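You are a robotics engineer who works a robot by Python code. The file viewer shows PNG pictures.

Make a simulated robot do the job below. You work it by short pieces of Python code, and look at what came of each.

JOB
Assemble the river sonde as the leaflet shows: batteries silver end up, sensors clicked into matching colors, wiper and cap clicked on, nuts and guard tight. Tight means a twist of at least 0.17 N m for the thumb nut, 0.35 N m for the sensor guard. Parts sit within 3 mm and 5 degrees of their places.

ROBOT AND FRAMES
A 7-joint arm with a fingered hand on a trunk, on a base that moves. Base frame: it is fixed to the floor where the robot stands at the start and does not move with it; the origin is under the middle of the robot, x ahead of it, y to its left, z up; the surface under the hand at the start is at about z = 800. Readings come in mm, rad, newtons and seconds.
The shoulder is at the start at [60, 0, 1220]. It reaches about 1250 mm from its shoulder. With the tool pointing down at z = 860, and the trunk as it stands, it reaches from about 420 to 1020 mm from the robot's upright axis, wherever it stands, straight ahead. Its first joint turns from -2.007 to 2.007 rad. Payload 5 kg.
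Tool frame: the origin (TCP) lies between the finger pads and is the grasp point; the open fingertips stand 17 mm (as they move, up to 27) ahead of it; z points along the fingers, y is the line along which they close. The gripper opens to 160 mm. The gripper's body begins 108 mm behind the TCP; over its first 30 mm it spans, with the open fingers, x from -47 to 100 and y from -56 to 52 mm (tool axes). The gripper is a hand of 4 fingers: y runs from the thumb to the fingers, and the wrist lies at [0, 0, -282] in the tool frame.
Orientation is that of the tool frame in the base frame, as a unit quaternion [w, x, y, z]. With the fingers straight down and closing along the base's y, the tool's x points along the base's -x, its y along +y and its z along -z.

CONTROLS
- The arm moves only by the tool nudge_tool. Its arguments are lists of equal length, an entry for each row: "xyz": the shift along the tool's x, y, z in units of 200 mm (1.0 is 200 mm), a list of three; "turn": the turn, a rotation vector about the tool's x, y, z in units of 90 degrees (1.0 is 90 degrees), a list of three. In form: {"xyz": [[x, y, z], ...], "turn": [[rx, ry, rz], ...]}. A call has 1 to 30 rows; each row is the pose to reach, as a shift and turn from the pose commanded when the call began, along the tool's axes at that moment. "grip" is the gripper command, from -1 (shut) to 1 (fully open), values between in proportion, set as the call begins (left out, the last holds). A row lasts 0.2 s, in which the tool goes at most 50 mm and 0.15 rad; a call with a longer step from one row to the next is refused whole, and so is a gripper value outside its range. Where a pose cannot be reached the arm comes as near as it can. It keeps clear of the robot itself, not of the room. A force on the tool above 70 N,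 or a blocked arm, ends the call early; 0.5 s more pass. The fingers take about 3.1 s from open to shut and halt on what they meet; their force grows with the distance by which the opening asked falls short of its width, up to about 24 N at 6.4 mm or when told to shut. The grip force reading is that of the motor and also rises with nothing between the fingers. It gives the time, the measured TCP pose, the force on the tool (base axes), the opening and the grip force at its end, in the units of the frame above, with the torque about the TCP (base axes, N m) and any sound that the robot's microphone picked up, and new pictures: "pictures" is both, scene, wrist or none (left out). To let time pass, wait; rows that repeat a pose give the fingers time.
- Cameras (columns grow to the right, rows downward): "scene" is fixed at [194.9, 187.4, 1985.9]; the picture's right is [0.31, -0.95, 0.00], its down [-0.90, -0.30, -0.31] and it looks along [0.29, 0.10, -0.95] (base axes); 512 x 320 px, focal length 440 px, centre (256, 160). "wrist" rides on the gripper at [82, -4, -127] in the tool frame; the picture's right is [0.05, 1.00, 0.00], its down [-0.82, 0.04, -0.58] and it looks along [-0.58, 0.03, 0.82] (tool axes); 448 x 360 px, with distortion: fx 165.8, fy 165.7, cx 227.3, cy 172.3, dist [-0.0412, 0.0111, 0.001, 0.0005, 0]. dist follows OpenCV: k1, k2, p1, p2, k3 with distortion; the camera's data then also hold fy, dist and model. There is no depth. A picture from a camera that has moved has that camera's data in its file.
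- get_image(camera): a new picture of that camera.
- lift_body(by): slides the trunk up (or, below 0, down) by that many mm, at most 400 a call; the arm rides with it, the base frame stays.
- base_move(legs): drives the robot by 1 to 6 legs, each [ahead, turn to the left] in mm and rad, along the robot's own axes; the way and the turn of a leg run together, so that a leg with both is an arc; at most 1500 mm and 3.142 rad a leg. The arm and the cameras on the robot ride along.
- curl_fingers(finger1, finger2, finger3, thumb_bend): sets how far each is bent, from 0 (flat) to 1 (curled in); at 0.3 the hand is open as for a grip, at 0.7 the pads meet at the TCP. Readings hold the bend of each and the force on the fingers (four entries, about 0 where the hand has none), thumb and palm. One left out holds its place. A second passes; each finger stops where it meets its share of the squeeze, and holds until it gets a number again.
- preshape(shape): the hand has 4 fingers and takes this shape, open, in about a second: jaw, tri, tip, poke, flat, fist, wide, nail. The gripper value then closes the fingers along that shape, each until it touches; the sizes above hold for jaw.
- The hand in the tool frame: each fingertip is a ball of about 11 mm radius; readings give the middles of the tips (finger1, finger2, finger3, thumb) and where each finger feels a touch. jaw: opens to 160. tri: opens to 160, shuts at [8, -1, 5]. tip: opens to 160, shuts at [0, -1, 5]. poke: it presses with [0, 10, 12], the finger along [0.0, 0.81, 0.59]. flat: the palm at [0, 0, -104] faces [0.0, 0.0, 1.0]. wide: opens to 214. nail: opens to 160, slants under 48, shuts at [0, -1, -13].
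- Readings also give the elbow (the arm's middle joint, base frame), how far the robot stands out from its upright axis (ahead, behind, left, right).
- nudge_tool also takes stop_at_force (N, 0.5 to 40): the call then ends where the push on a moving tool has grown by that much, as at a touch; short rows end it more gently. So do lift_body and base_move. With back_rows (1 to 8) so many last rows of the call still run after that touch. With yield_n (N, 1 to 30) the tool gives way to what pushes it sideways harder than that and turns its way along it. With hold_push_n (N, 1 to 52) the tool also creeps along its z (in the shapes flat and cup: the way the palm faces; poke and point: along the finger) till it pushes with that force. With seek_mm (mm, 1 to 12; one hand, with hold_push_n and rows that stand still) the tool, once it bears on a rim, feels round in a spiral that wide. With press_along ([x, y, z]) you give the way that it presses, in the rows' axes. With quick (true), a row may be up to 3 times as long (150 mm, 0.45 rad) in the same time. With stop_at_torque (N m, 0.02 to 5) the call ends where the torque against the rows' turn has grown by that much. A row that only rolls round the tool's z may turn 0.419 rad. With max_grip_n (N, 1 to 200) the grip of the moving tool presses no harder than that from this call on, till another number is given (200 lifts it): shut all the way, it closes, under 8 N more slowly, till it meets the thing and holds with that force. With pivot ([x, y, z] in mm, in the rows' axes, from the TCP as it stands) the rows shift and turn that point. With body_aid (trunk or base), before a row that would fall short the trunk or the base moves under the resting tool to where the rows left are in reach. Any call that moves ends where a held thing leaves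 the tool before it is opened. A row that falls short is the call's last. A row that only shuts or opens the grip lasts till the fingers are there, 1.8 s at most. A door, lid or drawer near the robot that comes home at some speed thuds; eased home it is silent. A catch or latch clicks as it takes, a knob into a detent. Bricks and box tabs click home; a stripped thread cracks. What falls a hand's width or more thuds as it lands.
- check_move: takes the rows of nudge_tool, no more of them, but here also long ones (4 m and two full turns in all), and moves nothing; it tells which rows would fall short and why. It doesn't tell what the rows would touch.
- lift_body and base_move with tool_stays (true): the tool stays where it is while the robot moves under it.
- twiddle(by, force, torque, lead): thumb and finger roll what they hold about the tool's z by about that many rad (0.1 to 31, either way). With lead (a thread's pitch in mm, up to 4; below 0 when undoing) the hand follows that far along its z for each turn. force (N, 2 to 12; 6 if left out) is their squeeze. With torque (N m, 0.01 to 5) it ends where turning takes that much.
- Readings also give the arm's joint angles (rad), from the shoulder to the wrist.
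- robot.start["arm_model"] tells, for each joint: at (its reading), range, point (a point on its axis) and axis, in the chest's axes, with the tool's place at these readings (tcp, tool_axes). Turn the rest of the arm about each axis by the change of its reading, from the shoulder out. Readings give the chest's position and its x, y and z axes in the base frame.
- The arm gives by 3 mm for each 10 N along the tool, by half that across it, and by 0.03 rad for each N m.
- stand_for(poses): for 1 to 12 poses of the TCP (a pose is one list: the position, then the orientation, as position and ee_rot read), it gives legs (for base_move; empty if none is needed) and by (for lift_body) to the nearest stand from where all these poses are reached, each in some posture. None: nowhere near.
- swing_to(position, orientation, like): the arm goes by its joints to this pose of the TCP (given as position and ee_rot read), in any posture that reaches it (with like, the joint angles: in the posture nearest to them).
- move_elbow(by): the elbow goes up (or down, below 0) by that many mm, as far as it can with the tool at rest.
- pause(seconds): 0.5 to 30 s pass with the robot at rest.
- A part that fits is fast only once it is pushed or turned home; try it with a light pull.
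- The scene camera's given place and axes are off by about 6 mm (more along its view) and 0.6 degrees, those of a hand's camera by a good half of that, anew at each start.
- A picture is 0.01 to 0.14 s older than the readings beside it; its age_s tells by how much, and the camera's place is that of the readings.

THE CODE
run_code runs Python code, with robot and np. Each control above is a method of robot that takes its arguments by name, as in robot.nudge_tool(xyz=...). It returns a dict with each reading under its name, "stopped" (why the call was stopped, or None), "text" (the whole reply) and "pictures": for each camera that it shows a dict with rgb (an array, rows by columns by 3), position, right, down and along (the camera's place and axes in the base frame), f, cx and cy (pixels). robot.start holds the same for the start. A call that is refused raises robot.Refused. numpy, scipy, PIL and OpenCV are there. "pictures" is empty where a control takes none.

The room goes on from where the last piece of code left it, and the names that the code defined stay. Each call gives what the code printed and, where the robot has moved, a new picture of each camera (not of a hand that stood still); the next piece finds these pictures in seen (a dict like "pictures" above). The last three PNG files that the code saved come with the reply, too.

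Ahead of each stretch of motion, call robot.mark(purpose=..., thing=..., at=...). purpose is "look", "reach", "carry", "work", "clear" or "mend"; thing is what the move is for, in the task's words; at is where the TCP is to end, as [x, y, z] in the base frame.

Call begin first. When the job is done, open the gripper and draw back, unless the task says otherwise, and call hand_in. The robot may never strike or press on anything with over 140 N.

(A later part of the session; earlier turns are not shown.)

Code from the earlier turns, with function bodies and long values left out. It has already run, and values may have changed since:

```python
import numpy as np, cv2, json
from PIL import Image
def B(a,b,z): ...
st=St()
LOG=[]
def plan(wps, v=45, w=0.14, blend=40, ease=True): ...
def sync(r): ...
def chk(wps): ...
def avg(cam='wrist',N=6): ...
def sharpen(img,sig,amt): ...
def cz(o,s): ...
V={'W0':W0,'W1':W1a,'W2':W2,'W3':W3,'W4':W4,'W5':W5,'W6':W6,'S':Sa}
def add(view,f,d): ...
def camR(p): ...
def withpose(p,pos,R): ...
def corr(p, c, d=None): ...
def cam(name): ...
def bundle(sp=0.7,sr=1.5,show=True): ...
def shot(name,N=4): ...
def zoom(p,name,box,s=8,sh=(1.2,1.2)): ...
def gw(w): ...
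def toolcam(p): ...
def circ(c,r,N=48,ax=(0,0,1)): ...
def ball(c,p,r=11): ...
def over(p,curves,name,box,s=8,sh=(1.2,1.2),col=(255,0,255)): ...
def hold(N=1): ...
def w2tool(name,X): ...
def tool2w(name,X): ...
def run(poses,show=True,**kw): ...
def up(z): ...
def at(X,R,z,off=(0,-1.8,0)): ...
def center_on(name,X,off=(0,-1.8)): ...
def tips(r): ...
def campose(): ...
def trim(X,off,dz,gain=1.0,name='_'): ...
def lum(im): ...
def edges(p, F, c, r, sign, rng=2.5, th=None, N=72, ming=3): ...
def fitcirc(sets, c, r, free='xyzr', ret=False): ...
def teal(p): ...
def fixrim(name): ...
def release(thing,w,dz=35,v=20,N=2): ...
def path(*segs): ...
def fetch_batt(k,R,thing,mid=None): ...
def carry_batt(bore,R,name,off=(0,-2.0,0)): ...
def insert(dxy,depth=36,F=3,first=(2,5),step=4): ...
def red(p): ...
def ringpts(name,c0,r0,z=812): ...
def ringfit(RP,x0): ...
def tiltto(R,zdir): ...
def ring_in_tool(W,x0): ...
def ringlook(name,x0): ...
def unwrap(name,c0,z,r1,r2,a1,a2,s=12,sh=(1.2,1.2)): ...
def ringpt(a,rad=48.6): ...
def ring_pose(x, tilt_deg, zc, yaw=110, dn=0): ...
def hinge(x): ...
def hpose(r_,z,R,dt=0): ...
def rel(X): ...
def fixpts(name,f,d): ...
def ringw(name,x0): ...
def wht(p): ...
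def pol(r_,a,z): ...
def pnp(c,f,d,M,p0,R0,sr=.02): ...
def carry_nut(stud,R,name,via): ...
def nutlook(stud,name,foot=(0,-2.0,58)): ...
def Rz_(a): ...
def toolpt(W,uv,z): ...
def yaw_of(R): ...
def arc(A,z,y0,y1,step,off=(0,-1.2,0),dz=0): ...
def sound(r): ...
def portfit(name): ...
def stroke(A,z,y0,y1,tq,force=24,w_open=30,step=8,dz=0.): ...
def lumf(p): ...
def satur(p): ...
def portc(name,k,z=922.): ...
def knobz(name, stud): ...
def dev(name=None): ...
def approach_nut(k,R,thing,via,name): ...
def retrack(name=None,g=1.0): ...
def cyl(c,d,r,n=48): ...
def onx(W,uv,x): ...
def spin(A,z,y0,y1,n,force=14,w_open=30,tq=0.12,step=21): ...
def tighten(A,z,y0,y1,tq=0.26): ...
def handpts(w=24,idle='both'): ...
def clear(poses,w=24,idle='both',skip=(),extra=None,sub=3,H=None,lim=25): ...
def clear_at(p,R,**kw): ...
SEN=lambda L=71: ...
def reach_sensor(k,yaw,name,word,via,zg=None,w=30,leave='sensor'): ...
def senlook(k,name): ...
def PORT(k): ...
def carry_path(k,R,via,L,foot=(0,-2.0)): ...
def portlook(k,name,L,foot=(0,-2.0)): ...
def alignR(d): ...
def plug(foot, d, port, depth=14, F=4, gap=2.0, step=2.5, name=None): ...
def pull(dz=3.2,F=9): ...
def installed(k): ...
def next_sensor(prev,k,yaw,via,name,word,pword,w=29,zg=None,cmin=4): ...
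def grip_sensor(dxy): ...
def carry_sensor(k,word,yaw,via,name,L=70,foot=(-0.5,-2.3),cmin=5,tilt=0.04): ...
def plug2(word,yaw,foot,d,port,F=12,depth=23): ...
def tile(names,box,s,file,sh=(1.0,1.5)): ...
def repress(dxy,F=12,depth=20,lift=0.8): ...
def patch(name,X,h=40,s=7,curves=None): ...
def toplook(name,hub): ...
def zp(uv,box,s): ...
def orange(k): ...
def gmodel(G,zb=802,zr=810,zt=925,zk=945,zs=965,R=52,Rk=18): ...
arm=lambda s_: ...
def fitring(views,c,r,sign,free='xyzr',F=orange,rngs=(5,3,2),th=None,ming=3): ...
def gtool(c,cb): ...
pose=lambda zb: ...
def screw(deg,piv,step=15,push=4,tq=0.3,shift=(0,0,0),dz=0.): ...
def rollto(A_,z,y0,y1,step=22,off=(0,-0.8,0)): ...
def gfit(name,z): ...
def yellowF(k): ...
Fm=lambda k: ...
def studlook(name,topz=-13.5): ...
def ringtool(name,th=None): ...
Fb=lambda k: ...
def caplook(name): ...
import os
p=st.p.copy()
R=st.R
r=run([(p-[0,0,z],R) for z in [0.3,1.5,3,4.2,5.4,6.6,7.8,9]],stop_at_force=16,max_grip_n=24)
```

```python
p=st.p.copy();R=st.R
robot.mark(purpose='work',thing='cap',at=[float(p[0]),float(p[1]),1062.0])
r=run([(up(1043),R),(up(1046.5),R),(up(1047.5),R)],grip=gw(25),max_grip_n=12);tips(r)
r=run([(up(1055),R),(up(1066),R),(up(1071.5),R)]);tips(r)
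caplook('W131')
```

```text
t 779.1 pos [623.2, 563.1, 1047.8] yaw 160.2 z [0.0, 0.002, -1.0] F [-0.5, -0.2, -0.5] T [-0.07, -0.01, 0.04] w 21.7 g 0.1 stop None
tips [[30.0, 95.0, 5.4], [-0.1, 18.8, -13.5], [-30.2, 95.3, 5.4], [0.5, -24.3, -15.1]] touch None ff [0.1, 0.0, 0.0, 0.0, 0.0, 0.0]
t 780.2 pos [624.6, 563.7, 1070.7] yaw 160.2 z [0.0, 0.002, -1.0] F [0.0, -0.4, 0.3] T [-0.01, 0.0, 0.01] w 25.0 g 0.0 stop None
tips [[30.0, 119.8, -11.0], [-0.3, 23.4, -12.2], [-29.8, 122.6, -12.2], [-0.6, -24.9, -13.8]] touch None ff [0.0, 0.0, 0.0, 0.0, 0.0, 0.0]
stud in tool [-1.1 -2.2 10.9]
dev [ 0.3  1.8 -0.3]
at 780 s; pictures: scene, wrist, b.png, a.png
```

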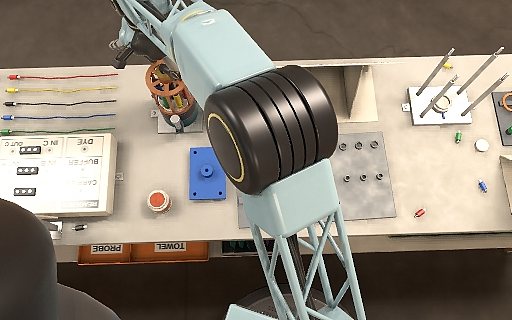

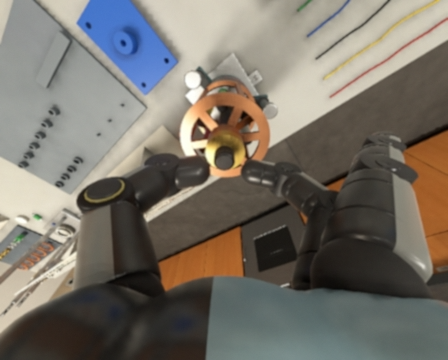

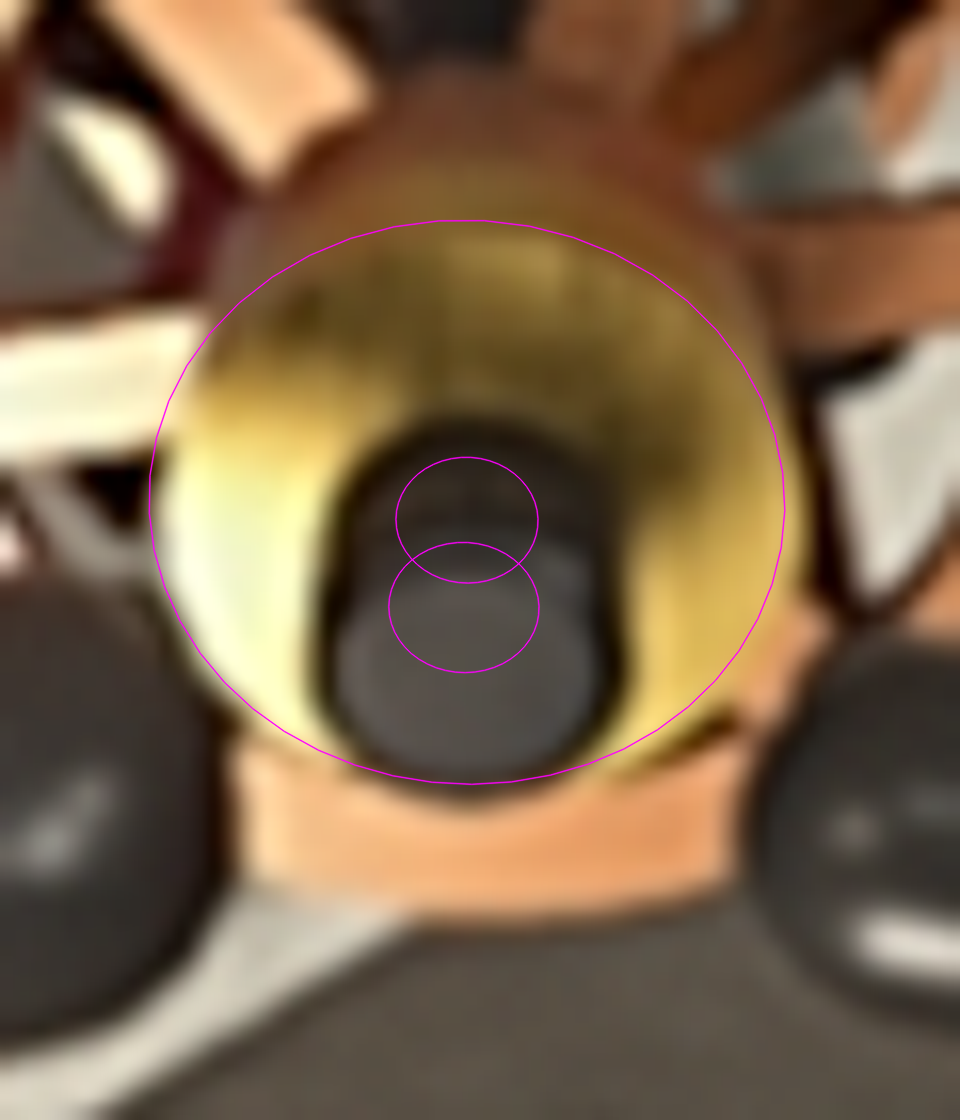

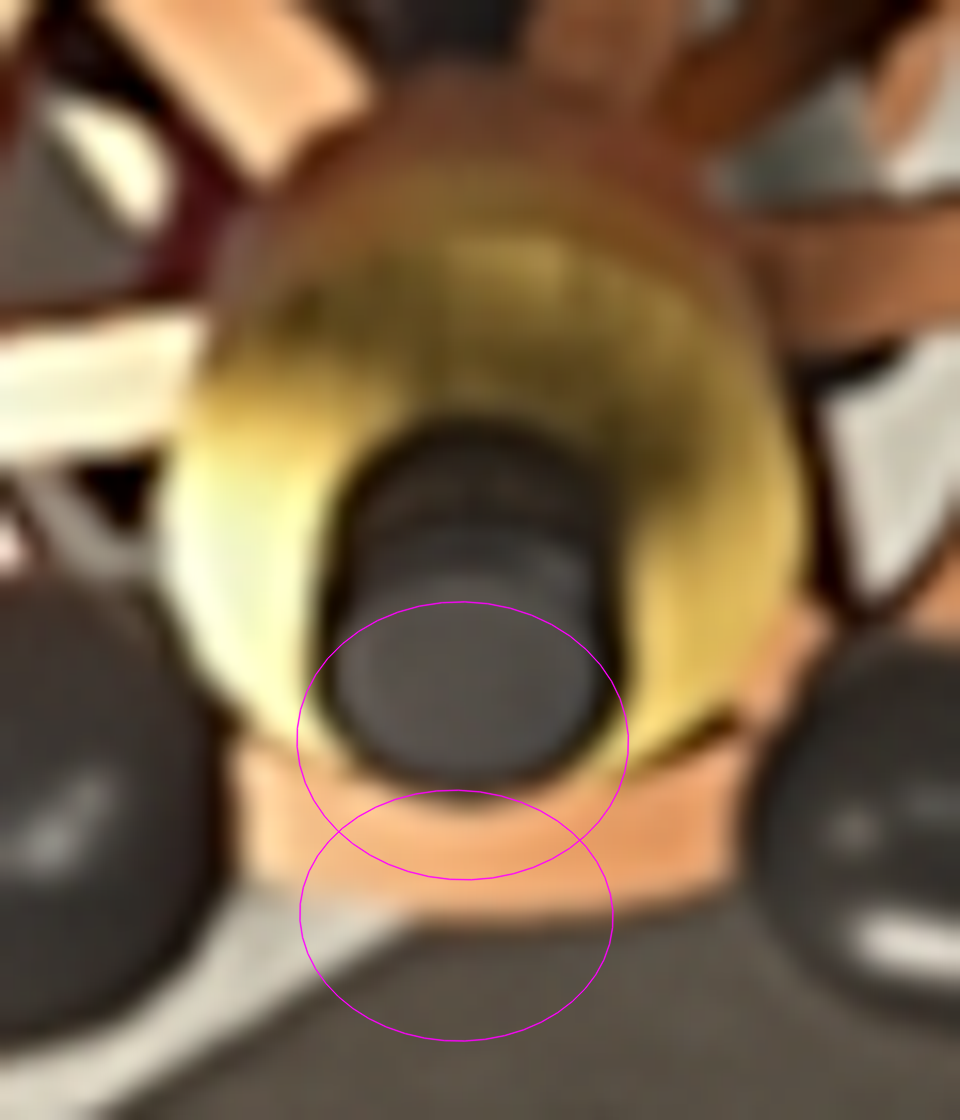

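```python
R=st.R;p=st.p+R.apply([-1.5,-0.6,0])
robot.mark(purpose='work',thing='cap',at=[float(p[0]),float(p[1]),1060.0])
r=run([(p,R)]*3,grip=-1,max_grip_n=20);tips(r)
zs=[1069,1066.5,1064,1062,1060,1058,1056,1054,1052,1050,1048]
r=run([(np.r_[p[:2],z],R) for z in zs],stop_at_force=20);tips(r);print(sound(r))
caplook('W132')
```

```text
t 781.3 pos [625.3, 561.8, 1071.9] yaw 160.2 z [0.0, 0.002, -1.0] F [0.5, 0.1, -0.1] T [0.01, 0.02, 0.04] w 5.3 g 0.0 stop None
tips [[29.3, 118.1, -10.2], [0.9, 11.4, -12.3], [-30.2, 121.2, -11.3], [-0.4, -15.6, -13.7]] touch None ff [0.0, 0.1, 0.1, 0.1, 0.0, 0.0]
t 783.8 pos [624.6, 563.8, 1063.0] yaw 160.2 z [0.002, 0.002, -1.0] F [-1.0, 0.0, 4.1] T [-0.02, 0.0, -0.03] w 0.1 g 20.2 stop stopped in row 10: the force on the tool changed by as much as was asked; the commanded pose now lies on the row's line, as far along as the tool got
tips [[30.2, 93.3, 4.3], [-0.1, 6.2, -12.4], [-30.1, 107.2, -1.6], [-0.1, -11.6, -14.7]] touch None ff [0.1, 0.1, 0.1, 0.0, 0.0, 0.1]
['heard: snap']
stud in tool [-1.  -2.1  3.7]
dev [-0.9  2.8  0.8]
at 784 s; pictures: scene, wrist, b.png, a.png
```

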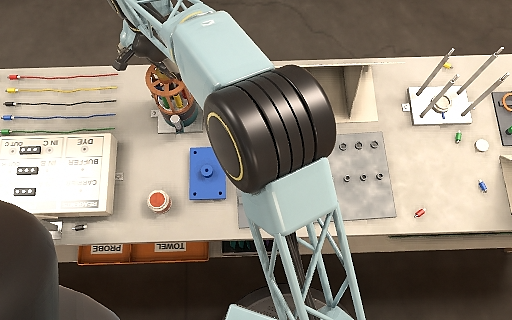

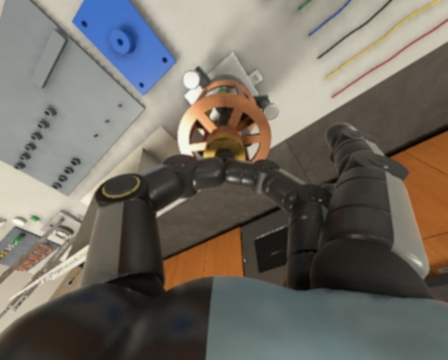

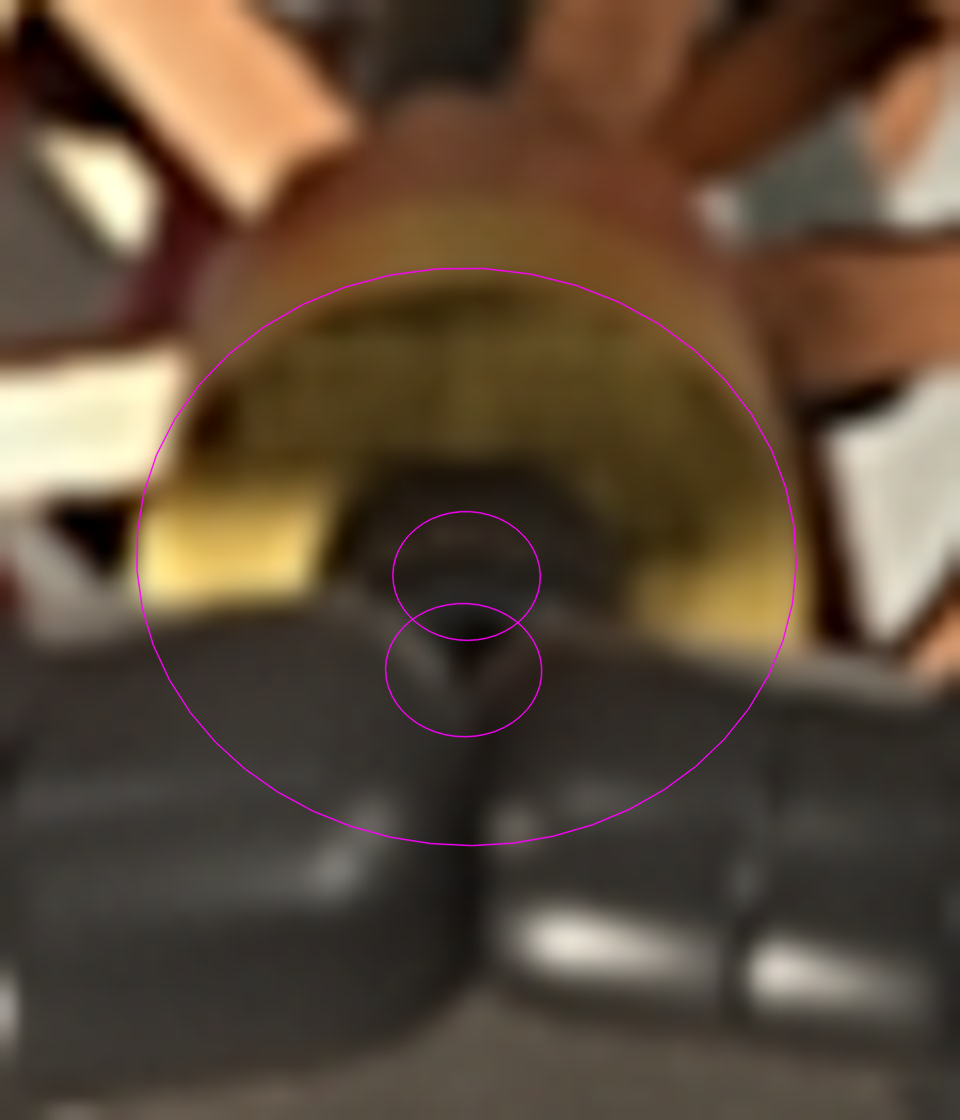

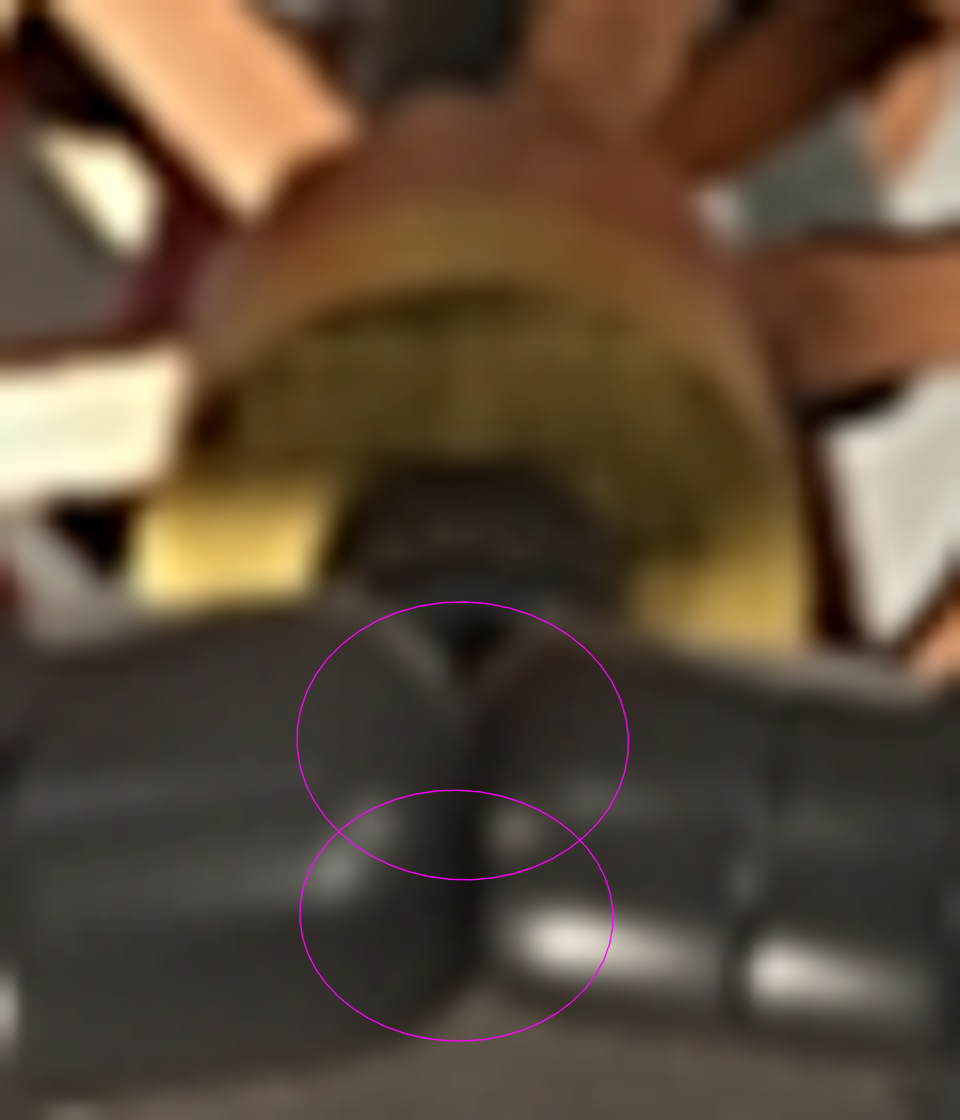

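```python
R=st.R;p=st.p.copy()
robot.mark(purpose='work',thing='cap',at=[float(p[0]),float(p[1]),1050.0])
r=run([(up(1066),R),(up(1067),R),(up(1067),R)],grip=gw(28));tips(r)
r=run([(up(z),R) for z in [1062,1055,1050]],stop_at_force=4);tips(r)
r=run(hold(1),grip=-1,max_grip_n=12);tips(r)
```

```text
t 784.9 pos [624.1, 563.7, 1064.8] yaw 160.2 z [0.0, 0.002, -1.0] F [0.2, -1.0, -0.1] T [0.04, -0.01, 0.01] w 25.2 g 0.2 stop None
tips [[30.1, 123.9, -14.0], [0.8, 24.0, -11.9], [-30.1, 119.2, -8.3], [-0.5, -26.6, -14.0]] touch None ff [0.0, 0.0, 0.1, 0.1, 0.1, 0.0]
t 786.0 pos [622.8, 564.3, 1049.0] yaw 160.2 z [0.0, 0.0, -1.0] F [0.2, -0.4, 0.6] T [0.01, -0.01, -0.02] w 27.9 g 0.1 stop None
tips [[30.1, 123.9, -14.0], [0.8, 24.0, -11.9], [-30.0, 125.2, -15.1], [0.6, -26.8, -14.4]] touch None ff [0.0, 0.0, 0.0, 0.0, 0.1, 0.1]
t 787.5 pos [622.9, 564.6, 1048.5] yaw 160.2 z [0.0, 0.0, -1.0] F [-1.2, 1.2, 0.9] T [-0.03, -0.01, -0.01] w 14.4 g 12.2 stop None
tips [[30.7, 113.2, -5.0], [0.2, 15.9, -12.0], [-30.5, 113.0, -4.9], [0.3, -21.4, -13.3]] touch [None, [-0.9, 7.9, -13.4], None, [-1.3, -11.9, -14.0]] ff [0.0, 9.4, 0.1, 0.0, 9.3, 0.0]
at 787 s; pictures: scene, wrist
```

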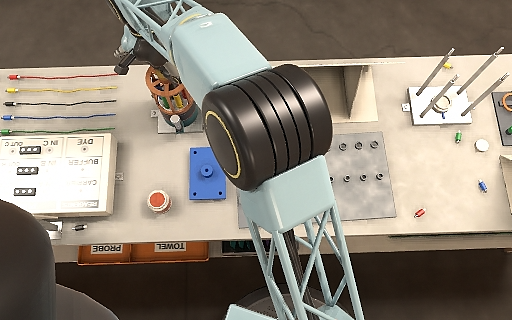

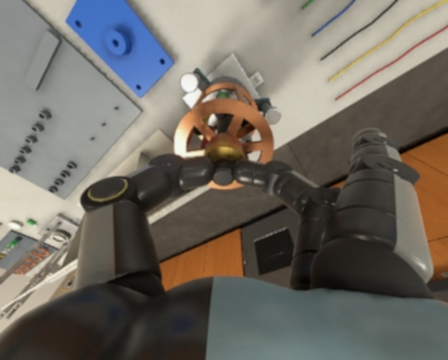

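```python
r=pull(3.5,F=6);tips(r)
caplook('W133')
```

```text
pull: F [-2.2, 2.3, -4.6] z 1050.2 None []
tips [[29.5, 101.1, 2.4], [0.2, 15.9, -12.0], [-30.0, 97.1, 3.4], [0.3, -21.4, -13.3]] touch [None, [-1.1, 7.7, -12.5], None, [-1.6, -11.3, -14.0]] ff [0.1, 9.3, 0.0, 0.0, 8.1, 0.0]
stud in tool [ -2.5  -2.6 -10.9]
dev [-1.9  3.3 -3.7]
at 788 s; pictures: scene, wrist, b.png, a.png
```

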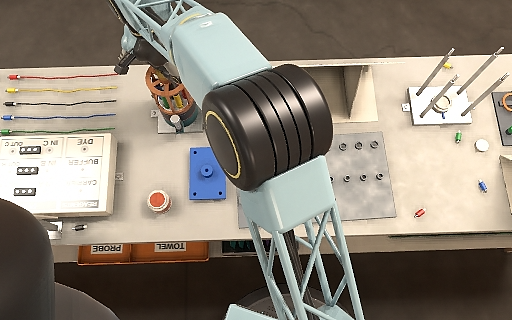

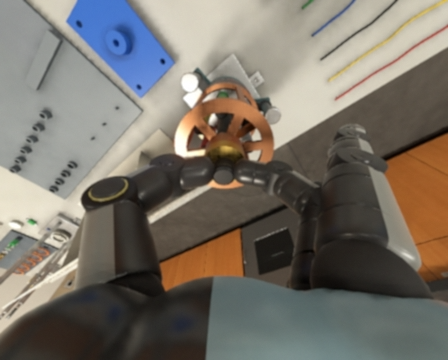

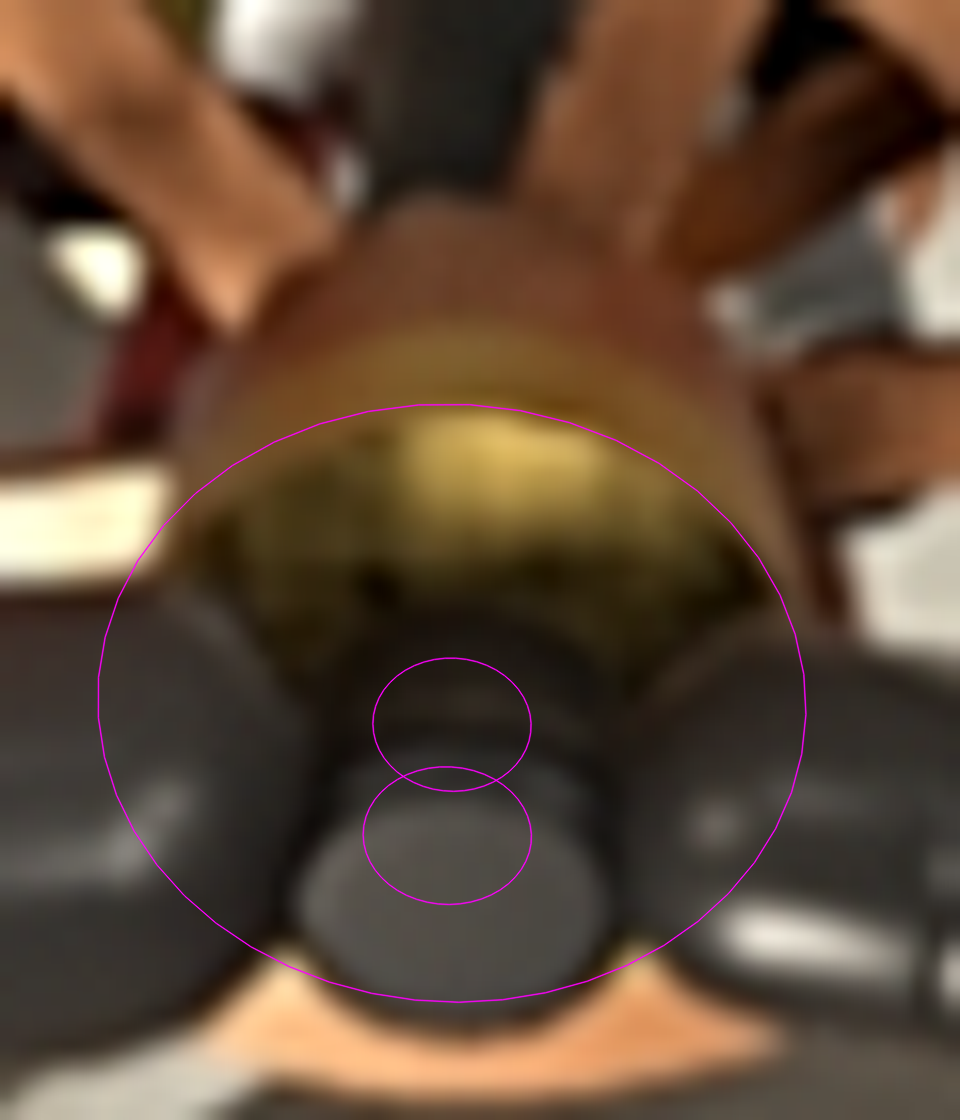

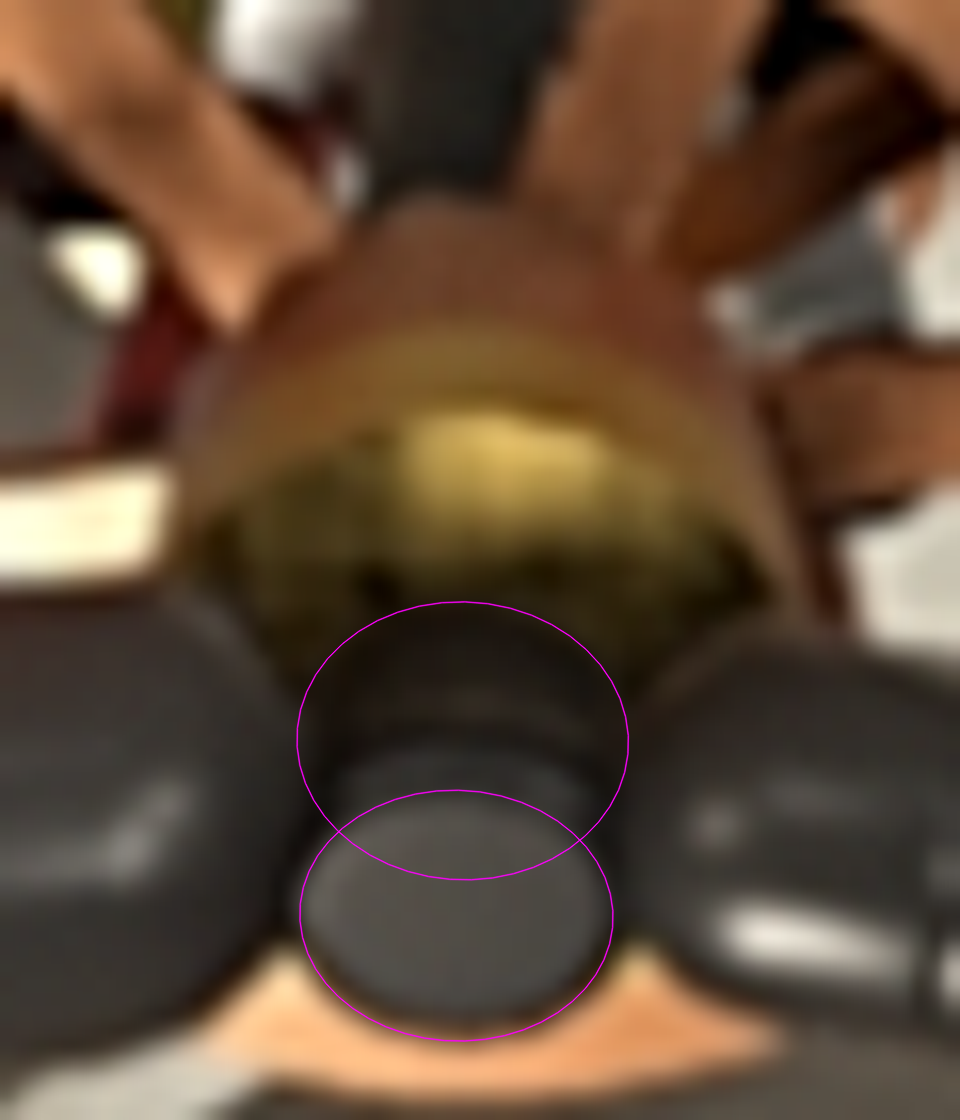

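```python
R=st.R;end=B(640,270,1140)
robot.mark(purpose='clear',thing='cap',at=[float(x) for x in end])
r=run([(up(1051),R)]*2,grip=gw(32));tips(r)
ps=plan([(up(1125),R),(end,R)],v=40,blend=30)
r=run(ps,grip=gw(47));tips(r);print(sound(r))
print(r['text'])
```

```text
t 789.2 pos [624.4, 564.0, 1050.0] yaw 160.2 z [0.002, 0.002, -1.0] F [0.3, 0.7, -0.7] T [-0.01, 0.03, 0.01] w 17.3 g 0.0 stop None
tips [[29.6, 98.4, 4.0], [-0.6, 17.9, -10.5], [-30.0, 97.1, 3.4], [-0.1, -22.9, -14.6]] touch [None, [-1.9, 9.1, -10.6], None, None] ff [0.0, 0.8, 0.0, 0.0, 0.0, 0.1]
t 791.5 pos [504.9, 478.1, 1139.3] yaw 160.2 z [0.002, 0.002, -1.0] F [0.6, 0.2, 0.5] T [0.01, 0.01, -0.01] w 47.6 g 0.0 stop None
tips [[29.6, 125.5, -15.3], [0.2, 34.0, -12.0], [-29.7, 124.0, -13.7], [-0.3, -35.9, -13.7]] touch None ff [0.1, 0.0, 0.0, 0.0, 0.1, 0.1]
[]
time_s: 791.5
position: [504.9, 478.1, 1139.3]
ee_rot: [0.001, 0.172, 0.985, 0.001]
ft_force: [0.6, 0.2, 0.5]
wrist_torque: [0.01, 0.01, -0.01]
gripper_width: 47.6
grasp_force: 0.0
shape: nail
bend: [0.02, 0.63, 0.01, 0.45]
finger forces: [0.1, 0.0, 0.0, 0.0, 0.1, 0.1]
fingertips: [[29.6, 125.5, -15.3], [0.2, 34.0, -12.0], [-29.7, 124.0, -13.7], [-0.3, -35.9, -13.7]]
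joint angles: [-0.559, 0.461, 0.335, 1.751, -0.18, 0.956, -0.257]
elbow: [269.4, 152.3, 1650.2]
joints allow a turn about the tool's z of: [4.189, -3.491]
trunk travel left (down, up): [-578.0, 412.0]
robot x, y, heading: [-0.2, 2.1, 0.003]
stands out: [593.0, 310.0, 621.0, 350.0]
chest position: [-1.2, 0.8, 1222.7]
chest axes: [[1.0, 0.0026, -0.0002], [-0.0026, 1.0, -0.0004], [0.0002, 0.0004, 1.0]]
stops so far: 1, the hardest at 112 N
at 791 s; pictures: scene, wrist
```

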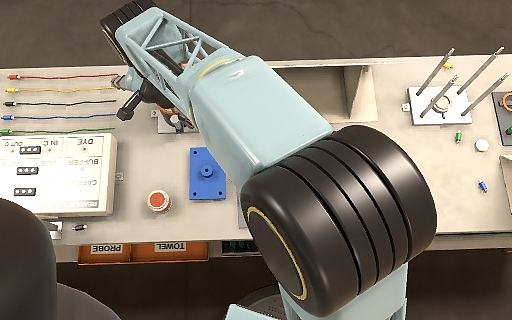

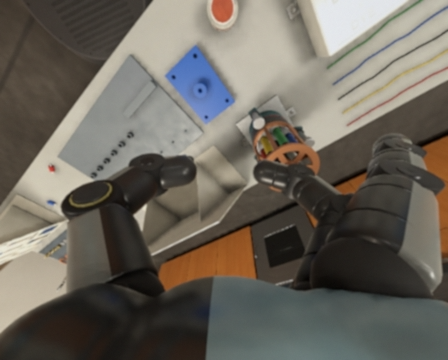

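```python
R=st.R;end=np.array([510.,230.,1160.])
robot.mark(purpose='clear',thing='river sonde',at=[float(x) for x in end])
r=run(plan([(end,R)],v=42),grip=1);print(sound(r))
S1=avg('scene',8);V['SF']=S1;shot('W134',8)
Image.fromarray(sharpen(S1['rgb'],1.0,1.2)).crop((125,45,225,145)).resize((1000,1000),Image.BICUBIC).save('a.png')
im=np.vstack([robot.start['pictures']['scene']['rgb'],S1['rgb']]).astype(np.uint8)
Image.fromarray(im).resize((1280,1600),Image.BICUBIC).save('b.png')
Image.fromarray(sharpen(V['W134']['rgb'],1.0,1.2)).resize((1344,1080),Image.BICUBIC).save('c.png')
```

```text
t 793.4 pos [509.1, 233.8, 1157.9] yaw 160.2 z [0.0, 0.002, -1.0] F [1.2, 0.2, -0.8] T [0.01, 0.01, -0.01] w 159.7 g 0.0 stop None
[]
at 793 s; pictures: scene, wrist, a.png, b.png, c.png
```

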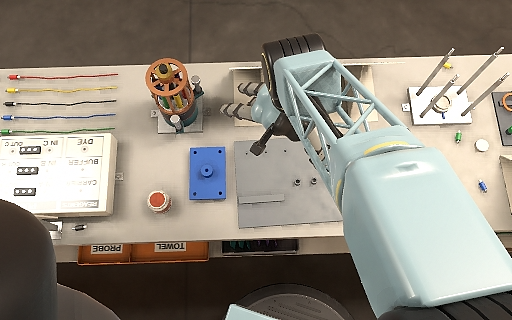

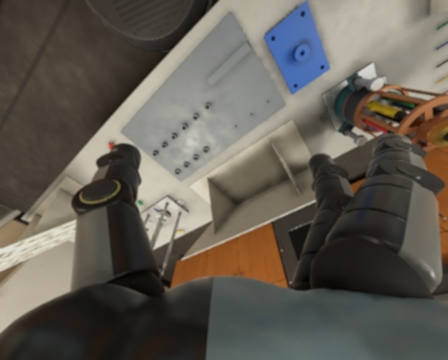

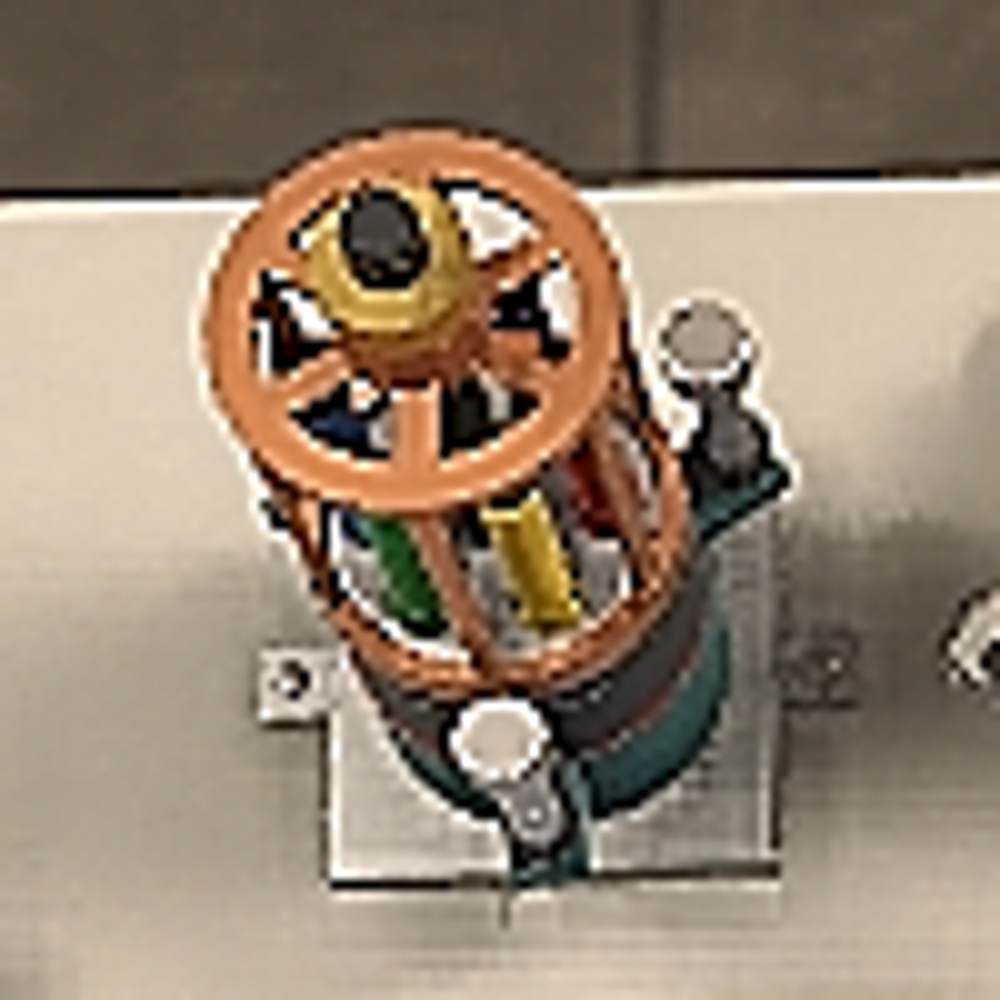

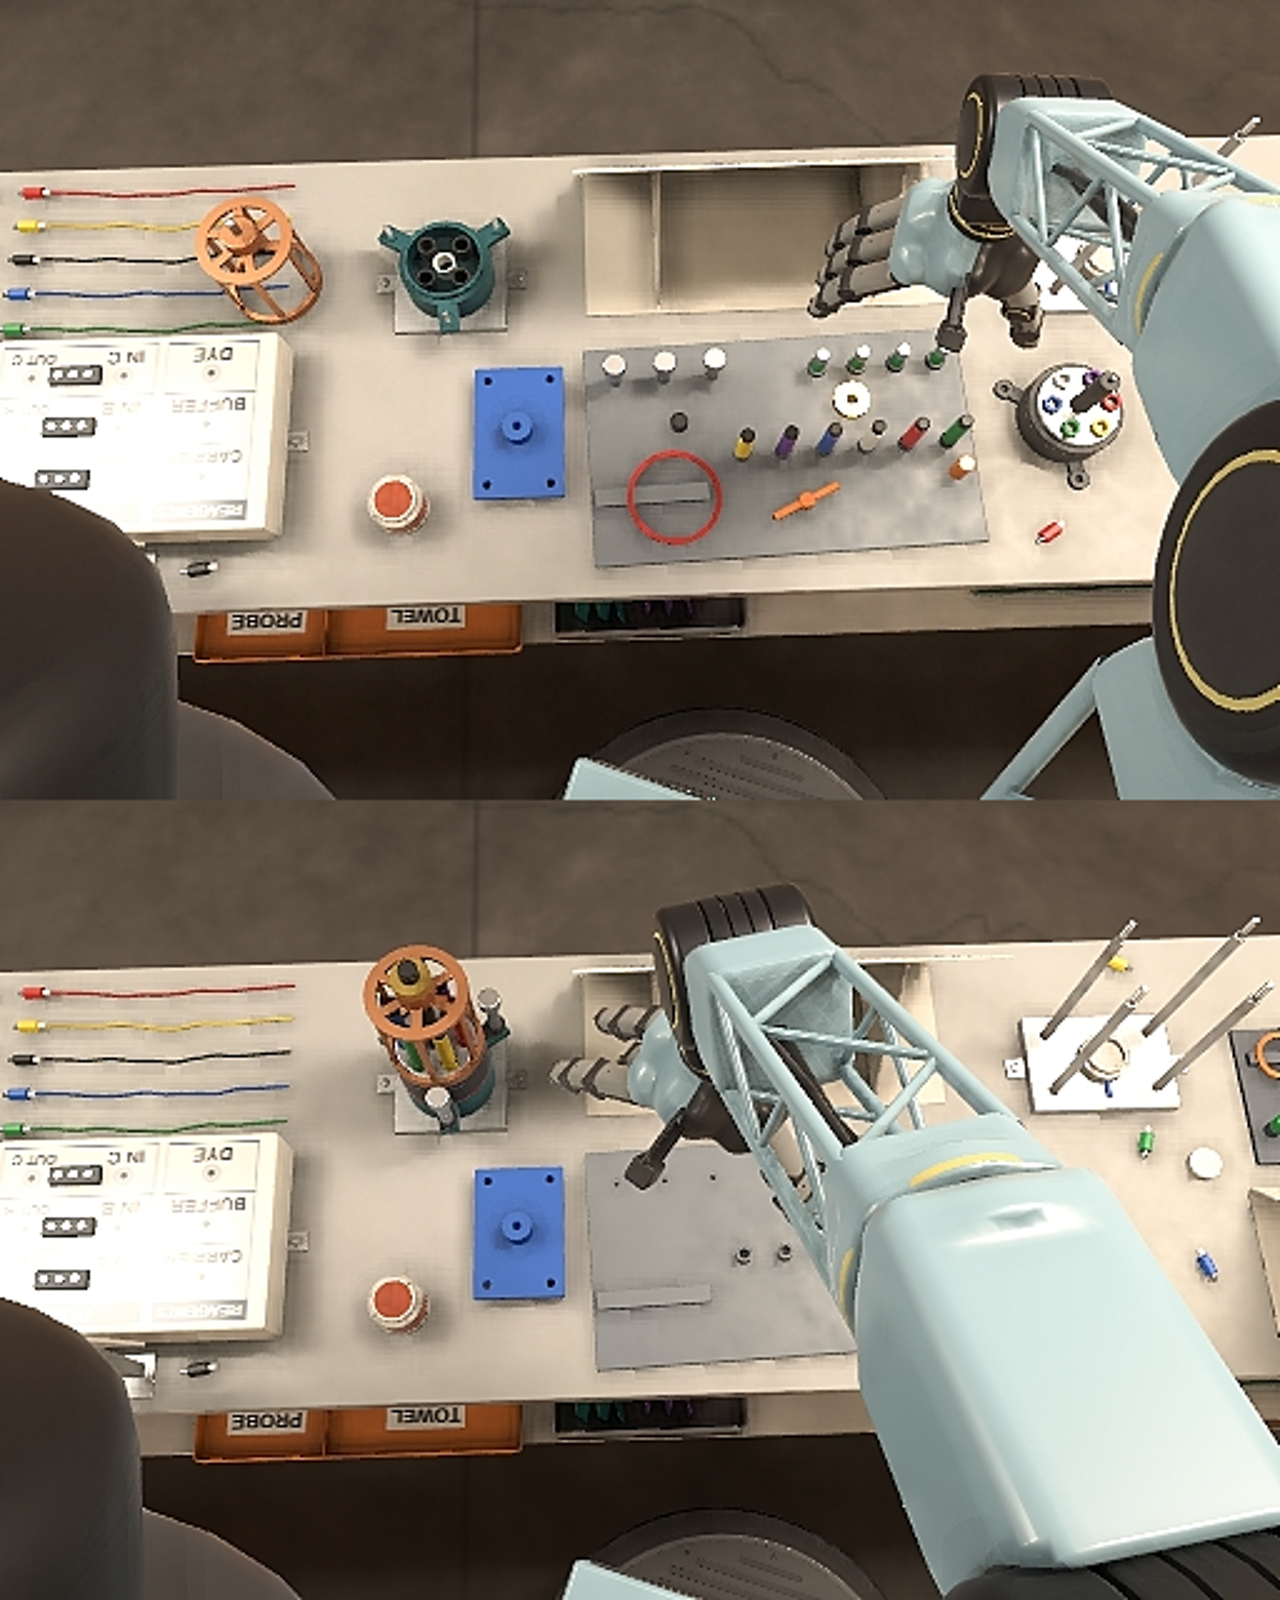

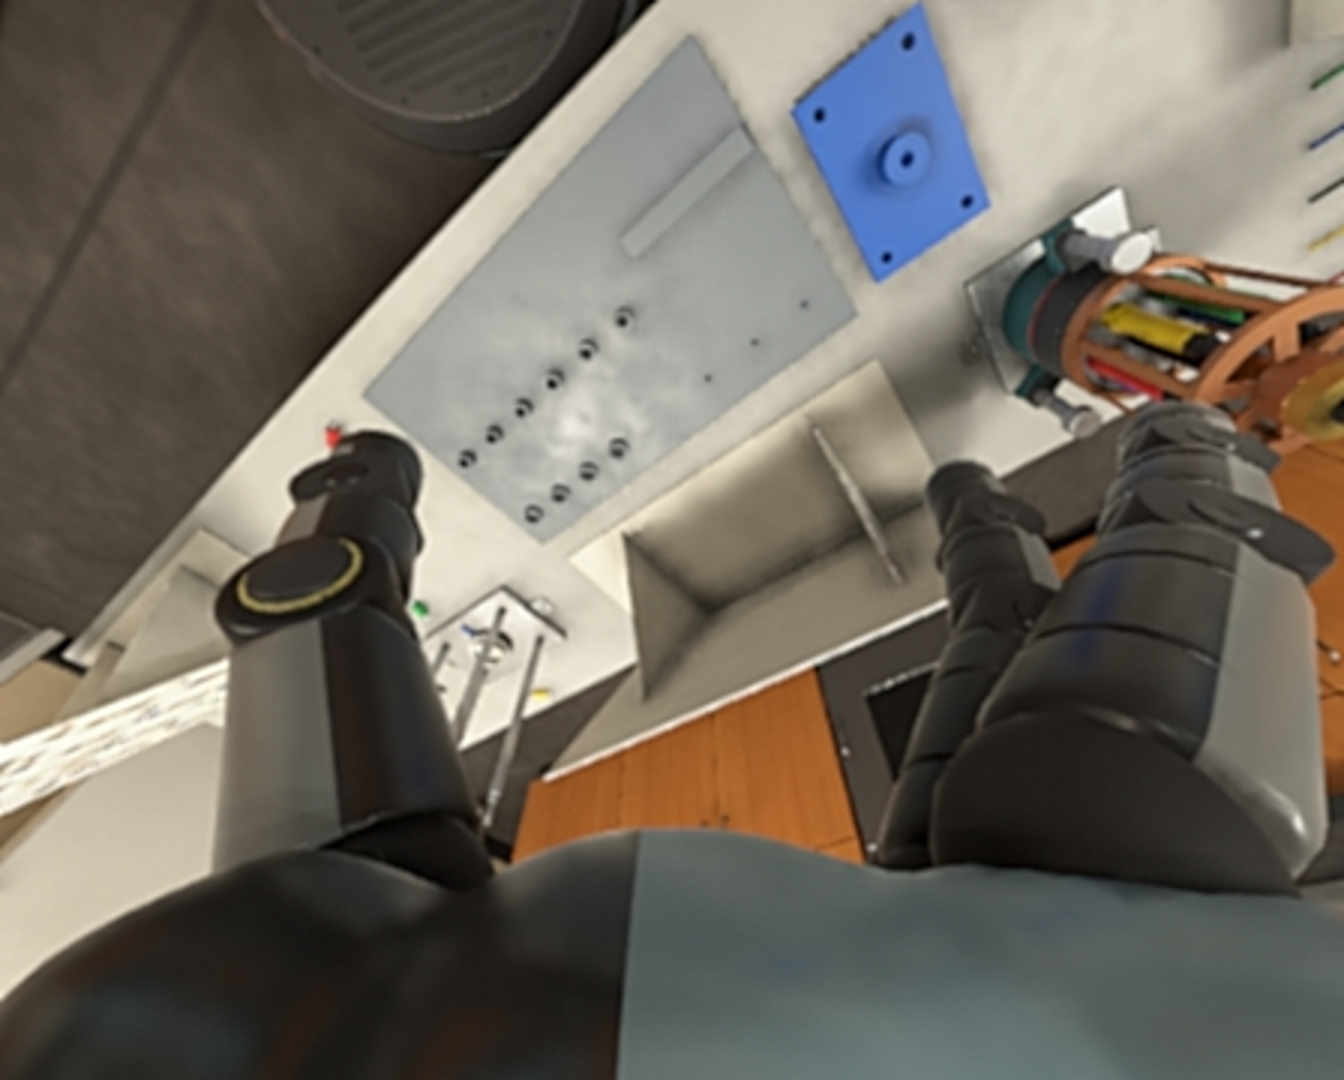

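Request:
hand_in()

```text
Handed in.
```

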